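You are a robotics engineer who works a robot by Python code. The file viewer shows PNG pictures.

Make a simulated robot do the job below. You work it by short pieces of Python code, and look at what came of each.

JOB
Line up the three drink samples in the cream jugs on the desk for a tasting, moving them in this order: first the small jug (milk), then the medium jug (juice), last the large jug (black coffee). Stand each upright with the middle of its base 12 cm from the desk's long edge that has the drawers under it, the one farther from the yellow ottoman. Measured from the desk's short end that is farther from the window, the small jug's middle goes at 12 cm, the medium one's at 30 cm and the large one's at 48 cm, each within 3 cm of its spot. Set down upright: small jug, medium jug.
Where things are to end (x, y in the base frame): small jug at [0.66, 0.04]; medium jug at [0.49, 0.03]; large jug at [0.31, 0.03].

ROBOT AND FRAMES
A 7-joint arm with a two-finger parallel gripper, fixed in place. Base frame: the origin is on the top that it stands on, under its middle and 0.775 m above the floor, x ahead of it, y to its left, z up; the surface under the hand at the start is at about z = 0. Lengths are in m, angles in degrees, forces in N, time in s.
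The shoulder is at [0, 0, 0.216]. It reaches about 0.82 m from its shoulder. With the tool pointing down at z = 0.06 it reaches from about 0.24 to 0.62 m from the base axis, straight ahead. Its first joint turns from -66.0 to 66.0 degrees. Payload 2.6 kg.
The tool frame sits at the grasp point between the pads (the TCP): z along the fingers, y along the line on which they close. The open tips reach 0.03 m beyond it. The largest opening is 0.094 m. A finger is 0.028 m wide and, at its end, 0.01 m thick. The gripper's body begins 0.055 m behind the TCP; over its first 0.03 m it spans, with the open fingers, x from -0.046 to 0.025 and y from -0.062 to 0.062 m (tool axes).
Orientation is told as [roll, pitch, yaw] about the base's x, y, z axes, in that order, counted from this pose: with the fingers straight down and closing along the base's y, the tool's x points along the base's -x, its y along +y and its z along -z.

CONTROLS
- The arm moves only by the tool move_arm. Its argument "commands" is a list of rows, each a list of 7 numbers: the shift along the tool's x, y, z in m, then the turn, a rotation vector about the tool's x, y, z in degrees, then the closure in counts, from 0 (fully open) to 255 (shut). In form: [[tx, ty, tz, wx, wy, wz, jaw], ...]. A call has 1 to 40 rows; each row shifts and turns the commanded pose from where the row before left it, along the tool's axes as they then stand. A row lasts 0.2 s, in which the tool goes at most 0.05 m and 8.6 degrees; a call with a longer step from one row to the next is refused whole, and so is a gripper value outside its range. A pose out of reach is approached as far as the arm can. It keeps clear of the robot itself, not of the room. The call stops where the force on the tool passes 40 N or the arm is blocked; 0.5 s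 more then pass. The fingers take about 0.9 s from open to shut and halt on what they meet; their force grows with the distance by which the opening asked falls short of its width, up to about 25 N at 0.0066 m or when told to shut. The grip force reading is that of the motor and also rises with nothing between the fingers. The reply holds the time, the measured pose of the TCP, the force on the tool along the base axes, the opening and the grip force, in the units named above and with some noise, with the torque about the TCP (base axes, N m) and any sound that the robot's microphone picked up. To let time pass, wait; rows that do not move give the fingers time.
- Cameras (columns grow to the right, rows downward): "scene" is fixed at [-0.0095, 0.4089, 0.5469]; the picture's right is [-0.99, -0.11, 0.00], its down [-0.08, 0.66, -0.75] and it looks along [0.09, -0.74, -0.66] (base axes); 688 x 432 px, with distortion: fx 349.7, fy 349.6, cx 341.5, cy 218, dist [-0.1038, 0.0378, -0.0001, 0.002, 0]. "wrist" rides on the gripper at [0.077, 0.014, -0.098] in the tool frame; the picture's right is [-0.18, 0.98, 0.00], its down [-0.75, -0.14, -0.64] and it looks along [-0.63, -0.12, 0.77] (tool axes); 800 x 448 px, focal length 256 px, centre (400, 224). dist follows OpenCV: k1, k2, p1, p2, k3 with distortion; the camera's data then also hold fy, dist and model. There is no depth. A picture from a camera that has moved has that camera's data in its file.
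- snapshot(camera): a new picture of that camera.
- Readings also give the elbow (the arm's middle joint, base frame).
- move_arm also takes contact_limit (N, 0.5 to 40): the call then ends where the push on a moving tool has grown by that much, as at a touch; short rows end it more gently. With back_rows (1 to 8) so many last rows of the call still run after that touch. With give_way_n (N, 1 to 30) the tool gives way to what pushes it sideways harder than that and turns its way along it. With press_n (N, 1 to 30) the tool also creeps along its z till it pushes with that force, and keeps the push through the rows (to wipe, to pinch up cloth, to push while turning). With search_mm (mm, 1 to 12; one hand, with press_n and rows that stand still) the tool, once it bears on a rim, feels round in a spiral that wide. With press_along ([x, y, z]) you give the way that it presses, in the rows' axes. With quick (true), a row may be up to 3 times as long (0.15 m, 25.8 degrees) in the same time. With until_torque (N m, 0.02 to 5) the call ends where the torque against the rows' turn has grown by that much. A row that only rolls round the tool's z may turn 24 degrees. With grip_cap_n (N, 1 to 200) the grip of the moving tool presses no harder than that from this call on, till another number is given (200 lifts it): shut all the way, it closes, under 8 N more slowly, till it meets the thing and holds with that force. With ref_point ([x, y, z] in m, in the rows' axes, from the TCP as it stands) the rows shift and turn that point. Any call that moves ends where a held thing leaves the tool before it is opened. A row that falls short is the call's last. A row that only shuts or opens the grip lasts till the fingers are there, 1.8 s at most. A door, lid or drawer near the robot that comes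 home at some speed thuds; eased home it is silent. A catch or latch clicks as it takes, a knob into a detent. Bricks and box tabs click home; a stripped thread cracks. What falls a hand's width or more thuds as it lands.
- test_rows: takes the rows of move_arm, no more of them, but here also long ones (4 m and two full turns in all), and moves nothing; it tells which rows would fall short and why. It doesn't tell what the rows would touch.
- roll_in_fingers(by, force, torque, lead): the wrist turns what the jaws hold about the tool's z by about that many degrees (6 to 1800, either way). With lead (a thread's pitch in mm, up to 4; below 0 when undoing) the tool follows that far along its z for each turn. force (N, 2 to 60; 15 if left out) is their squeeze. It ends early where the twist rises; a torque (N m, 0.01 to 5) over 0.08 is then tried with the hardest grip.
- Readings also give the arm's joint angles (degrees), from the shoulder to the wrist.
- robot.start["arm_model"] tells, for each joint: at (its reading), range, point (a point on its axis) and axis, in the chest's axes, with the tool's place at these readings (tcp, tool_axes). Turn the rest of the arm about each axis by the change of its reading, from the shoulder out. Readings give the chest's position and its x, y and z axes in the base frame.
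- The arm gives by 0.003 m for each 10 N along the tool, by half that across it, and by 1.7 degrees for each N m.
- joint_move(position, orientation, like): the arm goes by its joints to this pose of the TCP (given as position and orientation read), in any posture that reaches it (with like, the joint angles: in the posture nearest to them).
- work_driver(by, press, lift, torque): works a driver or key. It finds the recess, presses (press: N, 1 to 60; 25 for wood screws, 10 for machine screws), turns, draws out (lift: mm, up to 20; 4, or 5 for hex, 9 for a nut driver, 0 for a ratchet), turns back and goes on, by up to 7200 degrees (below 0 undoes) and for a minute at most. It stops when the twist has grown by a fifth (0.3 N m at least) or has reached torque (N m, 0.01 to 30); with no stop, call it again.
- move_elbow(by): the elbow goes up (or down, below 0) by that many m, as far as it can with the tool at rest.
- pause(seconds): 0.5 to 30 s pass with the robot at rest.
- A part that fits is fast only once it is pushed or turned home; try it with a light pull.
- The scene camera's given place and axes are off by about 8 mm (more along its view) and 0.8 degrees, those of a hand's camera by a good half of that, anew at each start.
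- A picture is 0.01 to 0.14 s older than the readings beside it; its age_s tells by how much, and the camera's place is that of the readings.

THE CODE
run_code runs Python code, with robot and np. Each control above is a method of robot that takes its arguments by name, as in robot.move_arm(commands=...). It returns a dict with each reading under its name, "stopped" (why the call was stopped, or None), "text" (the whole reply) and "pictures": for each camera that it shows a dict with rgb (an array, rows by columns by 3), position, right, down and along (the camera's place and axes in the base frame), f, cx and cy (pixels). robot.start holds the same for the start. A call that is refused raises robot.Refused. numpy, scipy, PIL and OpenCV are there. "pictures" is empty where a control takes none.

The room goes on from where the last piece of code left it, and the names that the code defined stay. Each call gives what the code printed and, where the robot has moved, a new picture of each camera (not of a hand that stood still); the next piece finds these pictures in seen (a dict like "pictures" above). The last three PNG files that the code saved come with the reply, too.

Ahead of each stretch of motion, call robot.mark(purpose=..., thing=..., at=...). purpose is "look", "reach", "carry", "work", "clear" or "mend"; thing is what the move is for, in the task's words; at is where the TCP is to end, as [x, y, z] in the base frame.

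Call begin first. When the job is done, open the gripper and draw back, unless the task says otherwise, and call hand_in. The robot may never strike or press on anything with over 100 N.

Request:
begin()

```text
The code runs in /workdir/runs/start0.
clock: 0.0
position: [0.4245, -0.0794, 0.2735]
orientation: [0.1, 0.0, 0.1]
wrist_force: [0.3, -0.8, 0.3]
torque: [-0.01, 0.02, 0.0]
width: 0.094
grip_force: 0.0
joint angles: [7.6, 18.2, -4.0, 82.2, -27.5, 95.4, -40.4]
elbow: [0.1232, -0.0155, 0.5004]
chest position: [0.0003, 0.0009, 0.2175]
chest axes: [[1.0, 0.0, 0.0], [0.0, 1.0, 0.0], [0.0, 0.0, 1.0]]
at 0 s; pictures: scene, wrist
```

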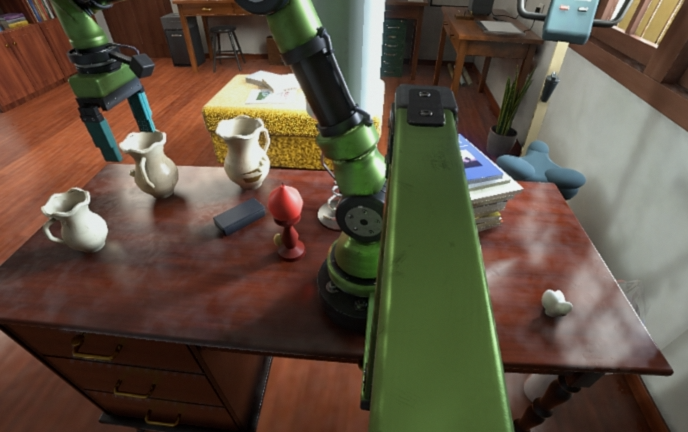

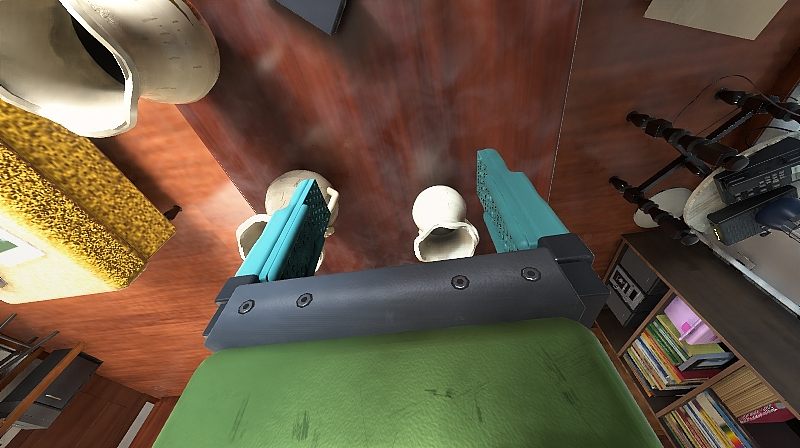

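```python
from PIL import Image
import cv2
S=robot.start
print(S.keys())
for k,v in S.items():
    if k!='pictures': print(k,v)
for c,p in S['pictures'].items():
    print(c,{k:(v if k!='rgb' else v.shape) for k,v in p.items()})
sc=S['pictures']['scene']['rgb']
Image.fromarray(sc).crop((20,90,340,290)).resize((1600,1000),Image.LANCZOS).save('a.png')
Image.fromarray(S['pictures']['wrist']['rgb']).resize((1600,896),Image.LANCZOS).save('b.png')
```

```text
dict_keys(['stopped', 'text', 'clock', 'position', 'orientation', 'wrist_force', 'torque', 'width', 'grip_force', 'joint angles', 'elbow', 'chest position', 'chest axes', 'pictures', 'arm_model'])
stopped None
text clock: 0.0
position: [0.4245, -0.0794, 0.2735]
orientation: [0.1, 0.0, 0.1]
wrist_force: [0.3, -0.8, 0.3]
torque: [-0.01, 0.02, 0.0]
width: 0.094
grip_force: 0.0
joint angles: [7.6, 18.2, -4.0, 82.2, -27.5, 95.4, -40.4]
elbow: [0.1232, -0.0155, 0.5004]
chest position: [0.0003, 0.0009, 0.2175]
chest axes: [[1.0, 0.0, 0.0], [0.0, 1.0, 0.0], [0.0, 0.0, 1.0]]
clock 0.0
position [0.4245, -0.0794, 0.2735]
orientation [0.1, 0.0, 0.1]
wrist_force [0.3, -0.8, 0.3]
torque [-0.01, 0.02, 0.0]
width 0.094
grip_force 0.0
joint angles [7.6, 18.2, -4.0, 82.2, -27.5, 95.4, -40.4]
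elbow [0.1232, -0.0155, 0.5004]
chest position [0.0003, 0.0009, 0.2175]
chest axes [[1.0, 0.0, 0.0], [0.0, 1.0, 0.0], [0.0, 0.0, 1.0]]
arm_model {'at': [7.58, 18.18, -4.04, 82.24, -27.5, 95.36, -40.43], 'range': [[-64.0, 64.0], [-84.0, 118.0], [-147.0, 147.0], [2.0, 147.0], [-164.0, 164.0], [-164.0, 164.0], [-172.0, 172.0]], 'point': [[0.0, 0.0, -0.116], [0.0, 0.0, 0.0], [0.0288, -0.0038, 0.0884], [0.1217, -0.0182, 0.2859], [0.2223, -0.0383, 0.2954], [0.4254, -0.0801, 0.2574], [0.4254, -0.0801, 0.1924]], 'axis': [[0.0, 0.0, -1.0], [0.1319, 0.9913, 0.0], [0.3092, -0.0411, 0.9501], [0.1979, 0.98, -0.022], [0.9634, -0.1986, -0.18], [0.5616, 0.6592, -0.5001], [0.0001, 0.0, -1.0]], 'slides': [False, False, False, False, False, False, False], 'tcp': [0.4254, -0.0801, 0.0574], 'tool_axes': [[-1.0, 0.0, -0.0001], [0.0, 1.0, 0.0], [0.0001, 0.0, -1.0]]}
scene {'position': array([-0.0095,  0.4089,  0.5469]), 'right': array([-0.9935, -0.1138,  0.    ]), 'down': array([-0.0756,  0.66  , -0.7475]), 'along': array([ 0.085 , -0.7426, -0.6643]), 'f': 349.7, 'cx': 341.5, 'cy': 218.0, 'fy': 349.6, 'dist': array([-1.038e-01,  3.780e-02, -1.000e-04,  2.000e-03,  0.000e+00]), 'model': 'radial', 'age_s': 0.029, 'rgb': (432, 688, 3)}
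wrist {'position': array([ 0.3475, -0.0642,  0.3729]), 'right': array([1.836e-01, 9.830e-01, 1.000e-04]), 'down': array([ 0.7541, -0.1409,  0.6415]), 'along': array([ 0.6305, -0.1177, -0.7671]), 'f': 256.0, 'cx': 400.0, 'cy': 224.0, 'age_s': 0.027, 'rgb': (448, 800, 3)}
at 0 s; pictures: a.png, b.png
```

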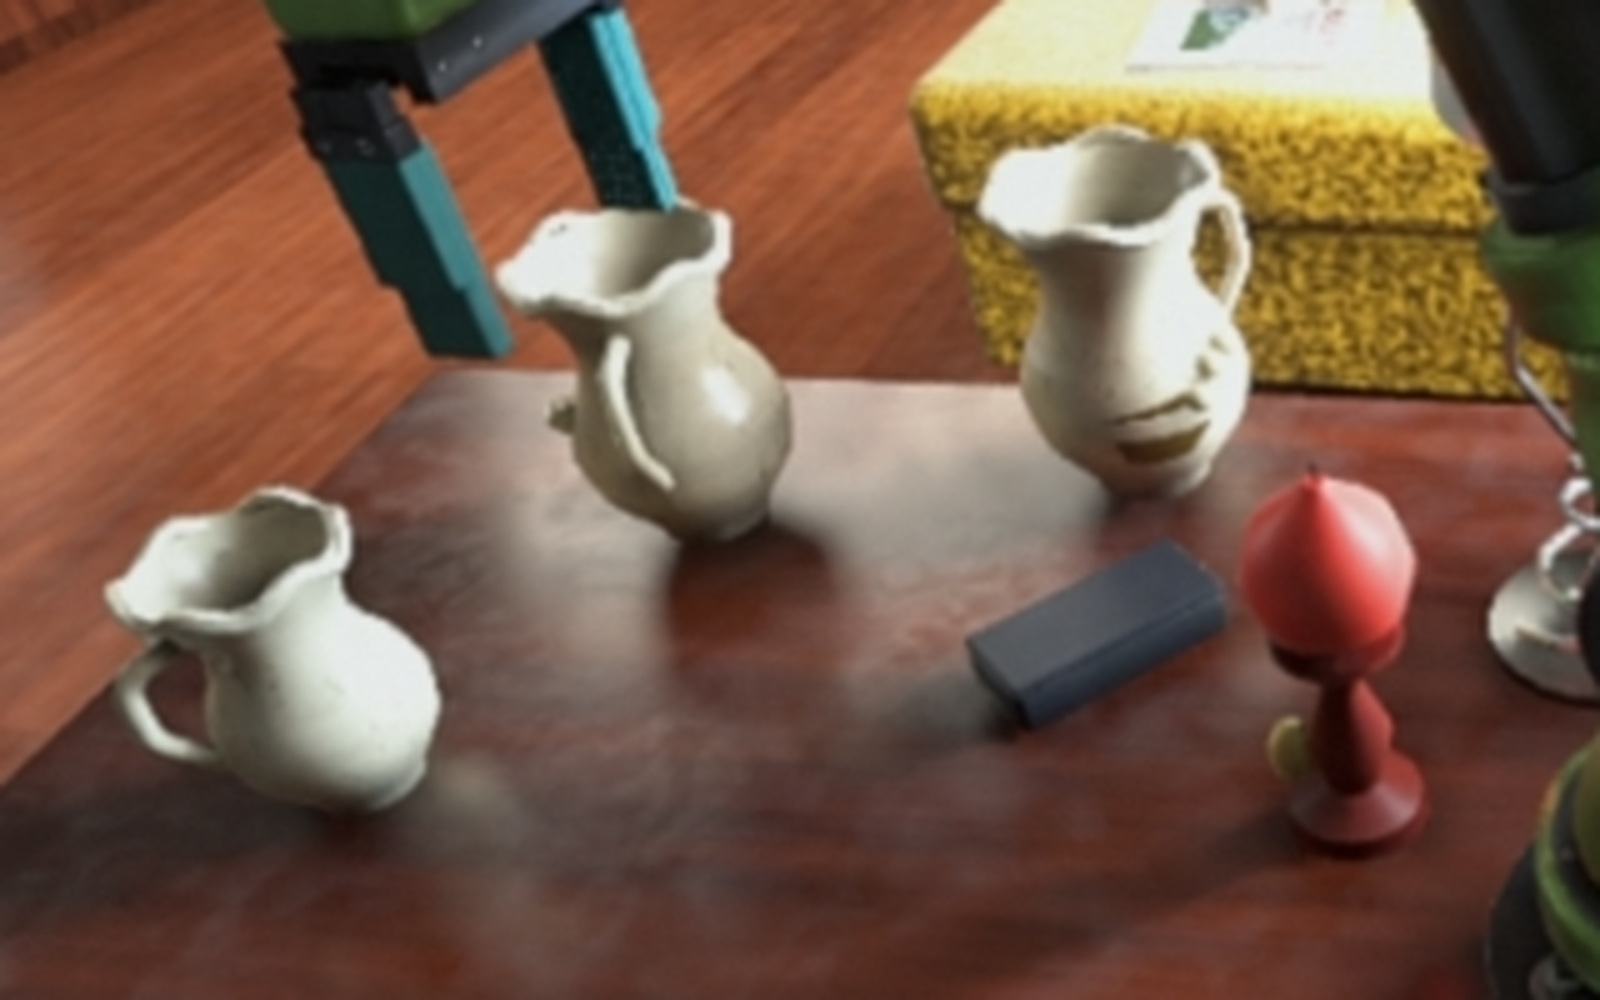

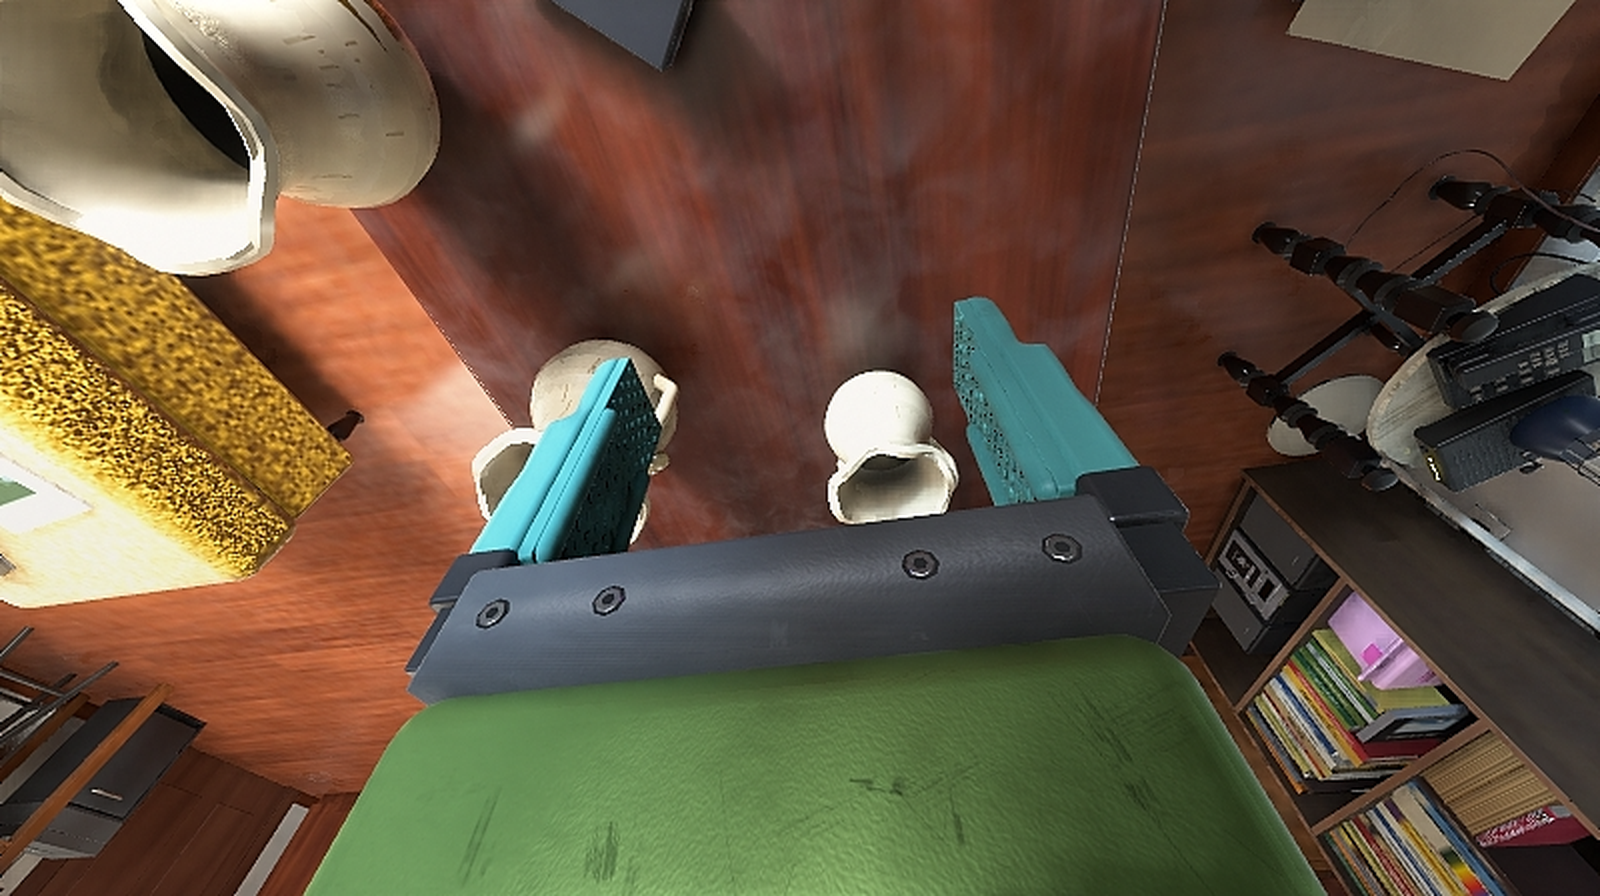

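```python
from scipy.spatial.transform import Rotation as Rot
def Kof(p): return np.array([[p['f'],0,p['cx']],[0,p.get('fy',p['f']),p['cy']],[0,0,1.]])
def Rof(p): return np.array([p['right'],p['down'],p['along']],float)
def ray(p,u,v):
    d=np.array(p.get('dist',np.zeros(5)),float)
    xy=cv2.undistortPointsIter(np.array([[[u,v]]],float),Kof(p),d,None,None,(3,100,1e-9))[0,0]
    r=Rof(p).T@np.array([xy[0],xy[1],1]); return r/np.linalg.norm(r)
def onz(p,u,v,z=0):
    r=ray(p,u,v);o=np.array(p['position']);return o+r*(z-o[2])/r[2]
def proj(p,P):
    P=np.atleast_2d(np.array(P,float)); Q=(P-p['position'])@Rof(p).T
    d=np.array(p.get('dist',np.zeros(5)),float)
    return cv2.projectPoints(Q,np.zeros(3),np.zeros(3),Kof(p),d)[0][:,0]
def tri(obs):
    A=np.zeros((3,3));b=np.zeros(3)
    for p,u,v in obs:
        r=ray(p,u,v);M=np.eye(3)-np.outer(r,r);A+=M;b+=M@p['position']
    X=np.linalg.solve(A,b)
    return X,[np.round(proj(p,X)[0]-[u,v],1) for p,u,v in obs]
np.set_printoptions(precision=4,suppress=True)
def avg(cam,n=8):
    ps=[robot.snapshot(camera=cam)['pictures'][cam] for i in range(n)]
    p=dict(ps[-1]);p['rgb']=np.mean([q['rgb'].astype(float) for q in ps],0).round().astype(np.uint8)
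    for k in('position','right','down','along'): p[k]=np.mean([q[k] for q in ps],0)
    return p
s0=avg('scene');w0=avg('wrist')
def zoom(p,box,s,name,pts=None,grid=10,gamma=1.0):
    from PIL import ImageDraw
    a=p['rgb'] if isinstance(p,dict) else p
    a=(255*(a/255.)**gamma).astype(np.uint8)
    im=Image.fromarray(a).crop(box).resize(((box[2]-box[0])*s,(box[3]-box[1])*s),Image.BICUBIC)
    d=ImageDraw.Draw(im)
    if grid:
        for x in range(-(-box[0]//grid)*grid,box[2],grid):
            X=(x-box[0]+.5)*s;d.line([X,0,X,8],fill='cyan');d.text((X+2,8),str(x),fill='cyan')
            for y in range(-(-box[1]//grid)*grid,box[3],grid):
                Y=(y-box[1]+.5)*s;d.rectangle([X-1,Y-1,X,Y],fill='cyan')
        for y in range(-(-box[1]//grid)*grid,box[3],grid):
            Y=(y-box[1]+.5)*s;d.line([0,Y,8,Y],fill='cyan');d.text((10,Y-5),str(y),fill='cyan')
    if pts is not None:
        for u,v in pts:
            X=(u-box[0]+.5)*s;Y=(v-box[1]+.5)*s;d.ellipse([X-1.5,Y-1.5,X+1.5,Y+1.5],fill='magenta')
    im.save(name)
zoom(s0,(30,175,120,265),12,'a.png');zoom(s0,(105,120,195,210),12,'b.png');zoom(s0,(200,108,290,198),12,'c.png')
for n,uv in dict(c_farleft=(106,164),c_right=(552,181),c_nr=(672,374),e1=(0,318),e2=(360,362),e3=(0,264),small=(89,245),med=(163,193),large=(251,184),candle=(291,251),box1=(214,219),box2=(226,235),box3=(265,214),box4=(253,200)).items(): print(n,onz(s0,*uv))
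for uv in [(582,0),(549,200),(175,105),(255,212),(333,34)]: print(uv,onz(w0,*uv))
print(robot.pause.__doc__ if hasattr(robot.pause,'__doc__') else '')
```

```text
c_farleft [ 0.7964 -0.3654  0.    ]
c_right [-0.5017 -0.4225  0.    ]
c_nr [-0.5204  0.1189  0.    ]
e1 [0.6701 0.1535 0.    ]
e2 [-0.0094  0.1448  0.    ]
e3 [0.7881 0.0337 0.    ]
small [ 0.621  -0.0452  0.    ]
med [ 0.5408 -0.2475  0.    ]
large [ 0.3162 -0.3108  0.    ]
candle [ 0.1556 -0.0848  0.    ]
box1 [ 0.3621 -0.1643  0.    ]
box2 [ 0.3133 -0.1153  0.    ]
box3 [ 0.2445 -0.1959  0.    ]
box4 [ 0.2899 -0.2449  0.    ]
(582, 0) [0.3759 0.1336 0.    ]
(549, 200) [0.648  0.1466 0.    ]
(175, 105) [ 0.389  -0.3849  0.    ]
(255, 212) [ 0.5772 -0.3766  0.    ]
(333, 34) [ 0.3543 -0.1453  0.    ]
None
at 0 s; pictures: a.png, b.png, c.png
```

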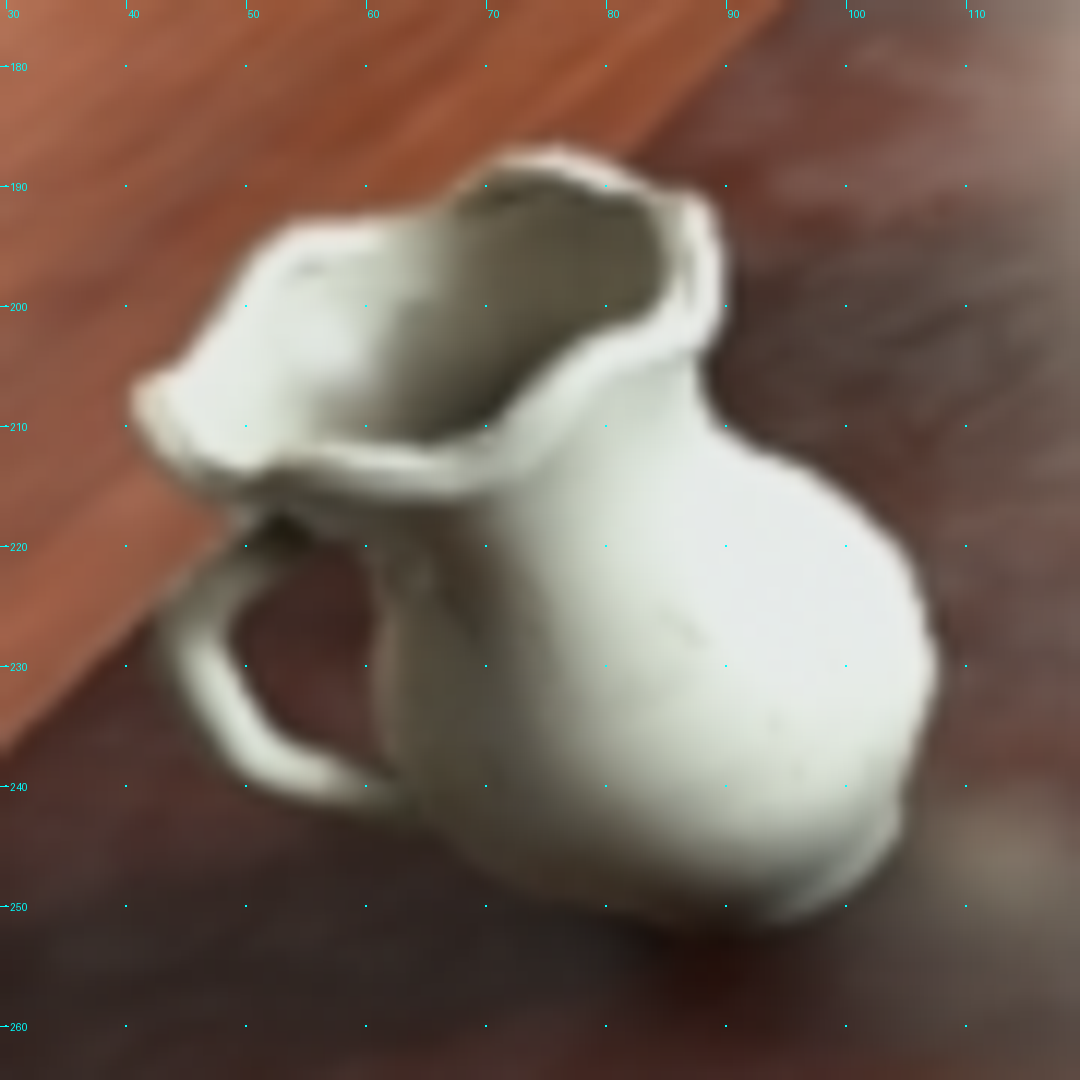

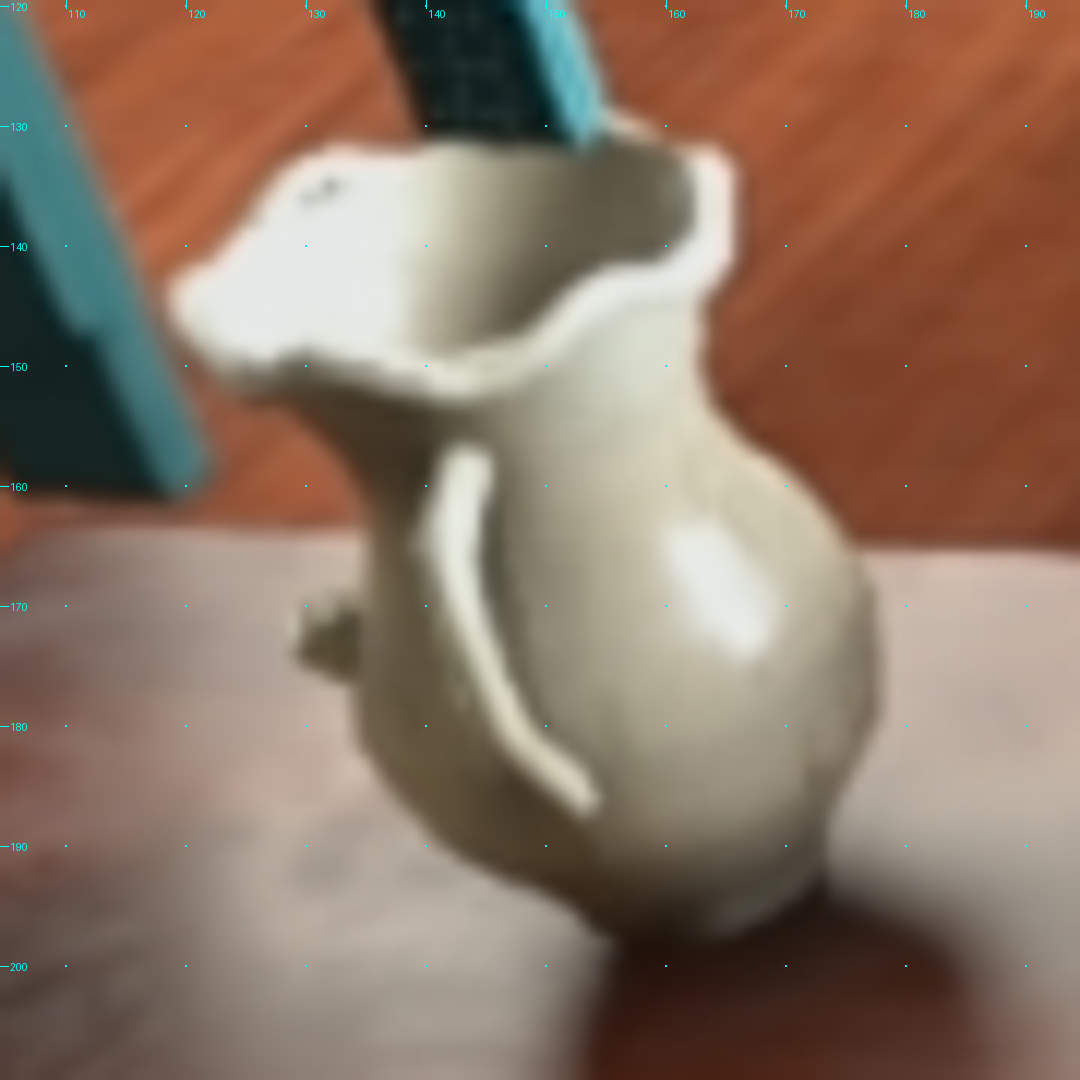

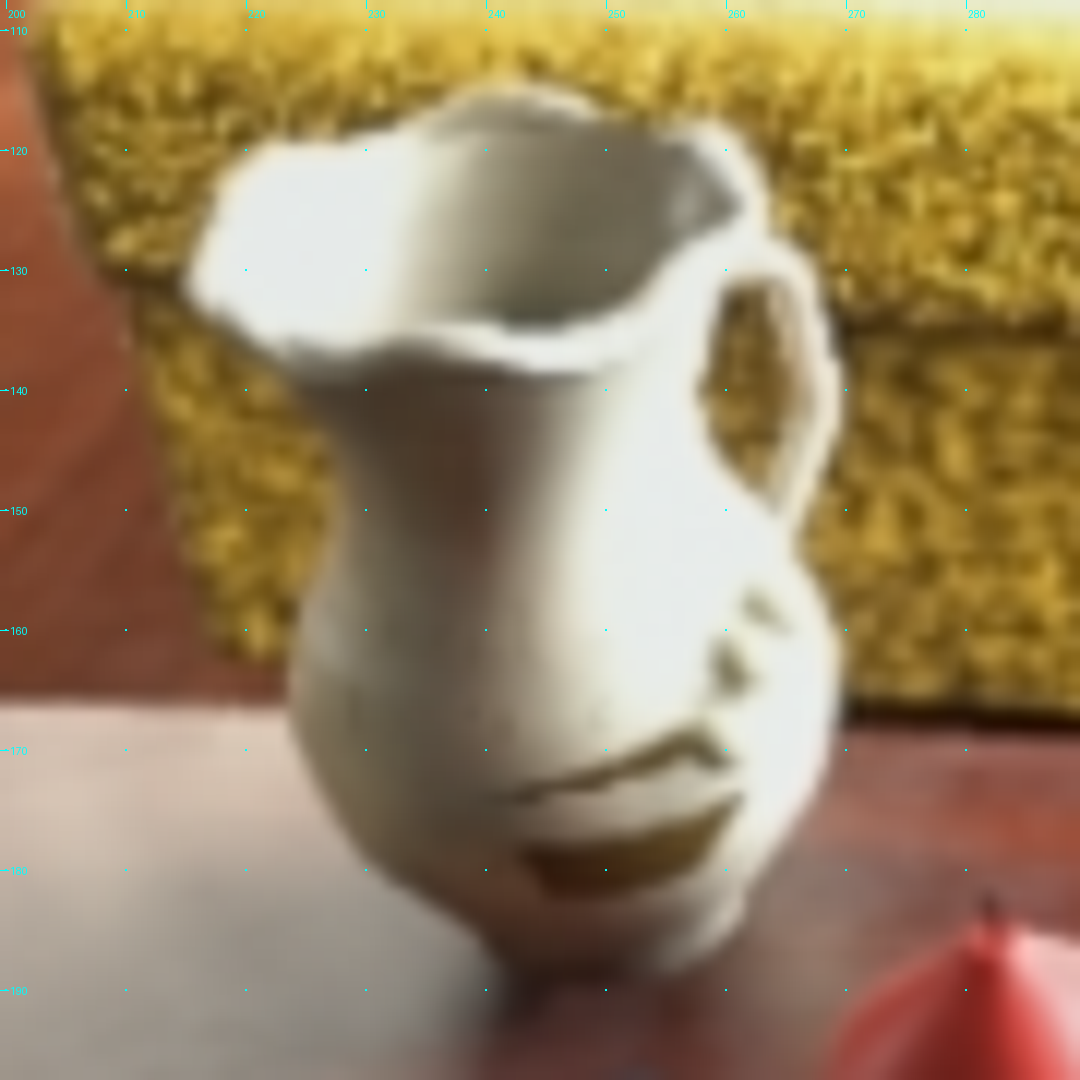

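```python
zoom(w0,(400,175,490,270),11,'a.png',gamma=1.5);zoom(w0,(225,160,350,285),8,'b.png');zoom(w0,(0,0,240,150),6,'c.png',grid=20)
```

```text
at 0 s; pictures: a.png, b.png, c.png
```

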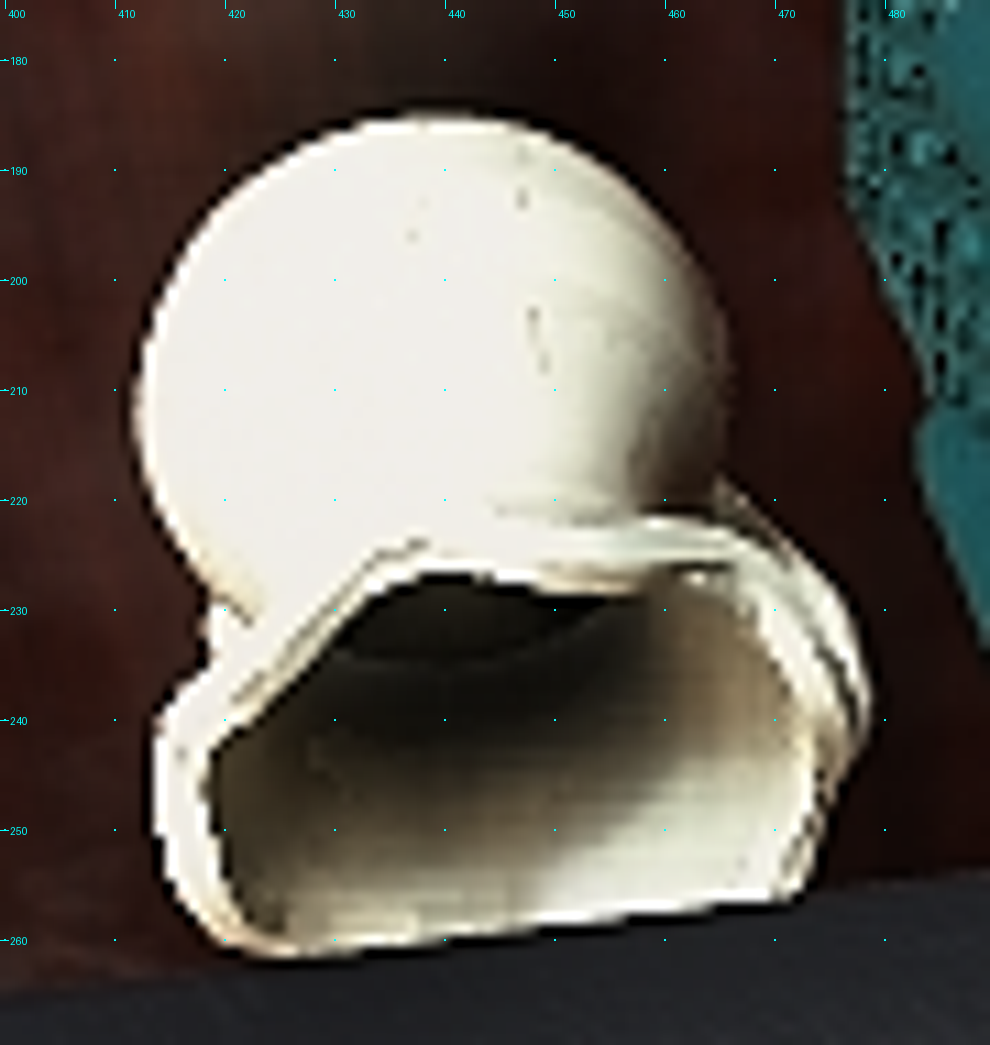

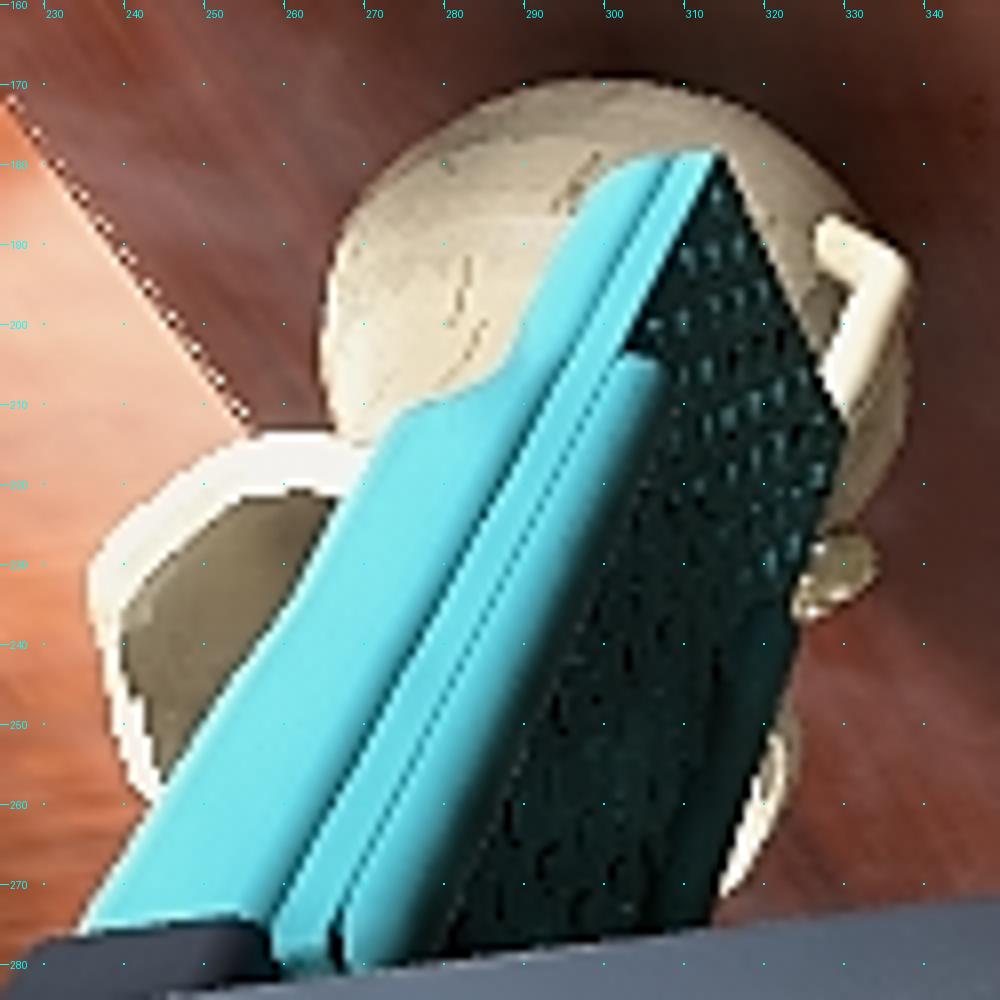

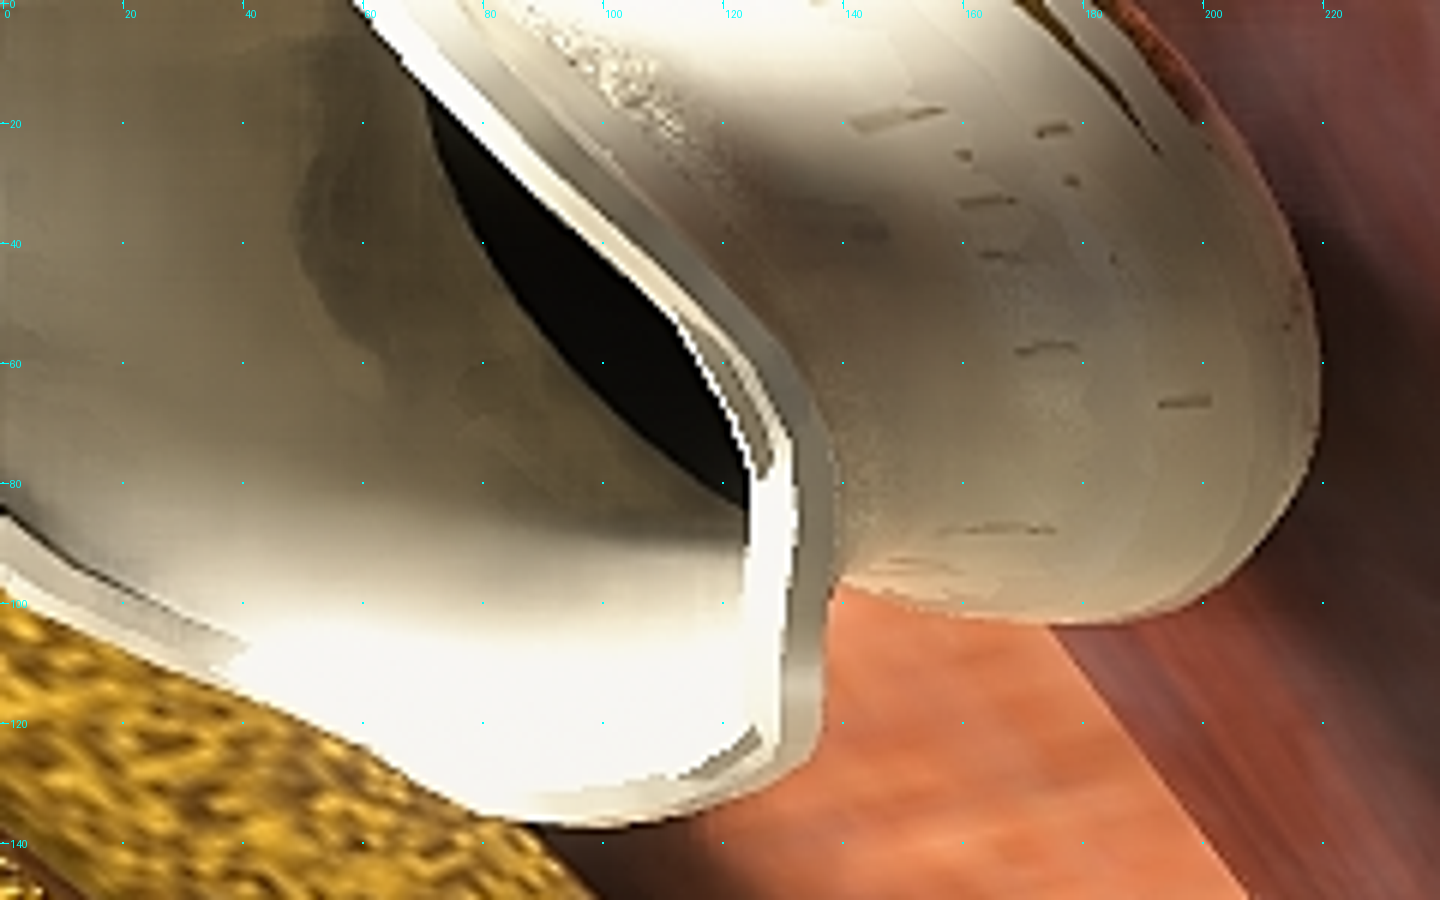

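```python
from scipy.optimize import least_squares
def cone(p,pts):
    R=np.array([ray(p,*q) for q in pts]); a=np.linalg.lstsq(R,np.ones(len(R)),rcond=None)[0]
    n=np.linalg.norm(a); return a/n,np.arccos(1/n)
B={'s':([(95,213),(101,217),(105.5,222),(107.5,230),(106,237),(61.5,236),(64,243),(70,247),(78,250.5)],[(439,185.3),(425,189),(415,199),(411.8,211),(414,221),(418,227),(452,188),(461,196),(466,208),(465,217)]),
'm':([(170,158),(175,164),(177.8,171),(178,177),(176,183),(134.3,178),(136,184),(141,190),(147,193.3)],[(301,169),(286,172),(272,182),(266,194),(264.5,204),(266,212),(316,172),(328,181),(338,205),(335,216)]),
'l':([(266,154),(269.3,161),(269.3,168),(267,175),(225,158),(223.6,166),(225.5,173),(230,179.5)],[(187,0),(203,20),(214,40),(219.5,62),(217,80),(205,95),(180,103.5),(160,102)])}
for k,(a,b) in B.items():
    d1,t1=cone(s0,a);d2,t2=cone(w0,b)
    X,res=tri([(s0,*proj(s0,s0['position']+d1)[0]),(w0,*proj(w0,w0['position']+d2)[0])])
    print(k,X,res,np.linalg.norm(X-s0['position'])*np.sin(t1),np.linalg.norm(X-w0['position'])*np.sin(t2))
# fingertips in the scene view
P=np.array(S['position'])
for sy in(1,-1):
  for sx in (1,-1):
    for t in (0.047,0.057):
        q=P+[sx*0.014,sy*t,-0.03];print(sy,sx,t,proj(s0,q),proj(w0,q))
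zoom(s0,(60,60,180,180),9,'a.png');zoom(s0,(290,240,400,350),9,'b.png',gamma=0.55,pts=proj(s0,[[r*np.cos(a),r*np.sin(a),0] for a in np.linspace(0,6.28,50) for r in (0.07,0.08,0.09)]))
zoom(w0,(200,130,620,360),4,'c.png',grid=20)
```

```text
s [ 0.6074 -0.0478  0.0426] [array([1.3, 0.3]), array([0.7, 1.3])] 0.04405826972577745 0.042724148390823787
m [ 0.5385 -0.2473  0.0605] [array([-0.1,  0. ]), array([-0.1, -0.1])] 0.052834840379157706 0.050385340197722776
l [ 0.3254 -0.3241  0.0484] [array([-0.7,  0.8]), array([-3.8, -1.4])] 0.058296429611064765 0.05641538238218776
1 1 0.047 [[109.6996 160.1829]] [[480.2918 192.409 ]]
1 1 0.057 [[106.1639 163.3959]] [[497.5012 189.7865]]
1 -1 0.047 [[124.091  160.9262]] [[481.0417 148.3168]]
1 -1 0.057 [[120.6984 164.1766]] [[500.5239 144.9618]]
-1 1 0.047 [[139.3329 133.4883]] [[330.6006 215.2204]]
-1 1 0.057 [[142.1464 130.978 ]] [[315.8564 217.4673]]
-1 -1 0.047 [[152.5075 133.9609]] [[313.2313 177.215 ]]
-1 -1 0.057 [[155.203  131.4289]] [[296.8608 180.0342]]
at 0 s; pictures: a.png, b.png, c.png
```

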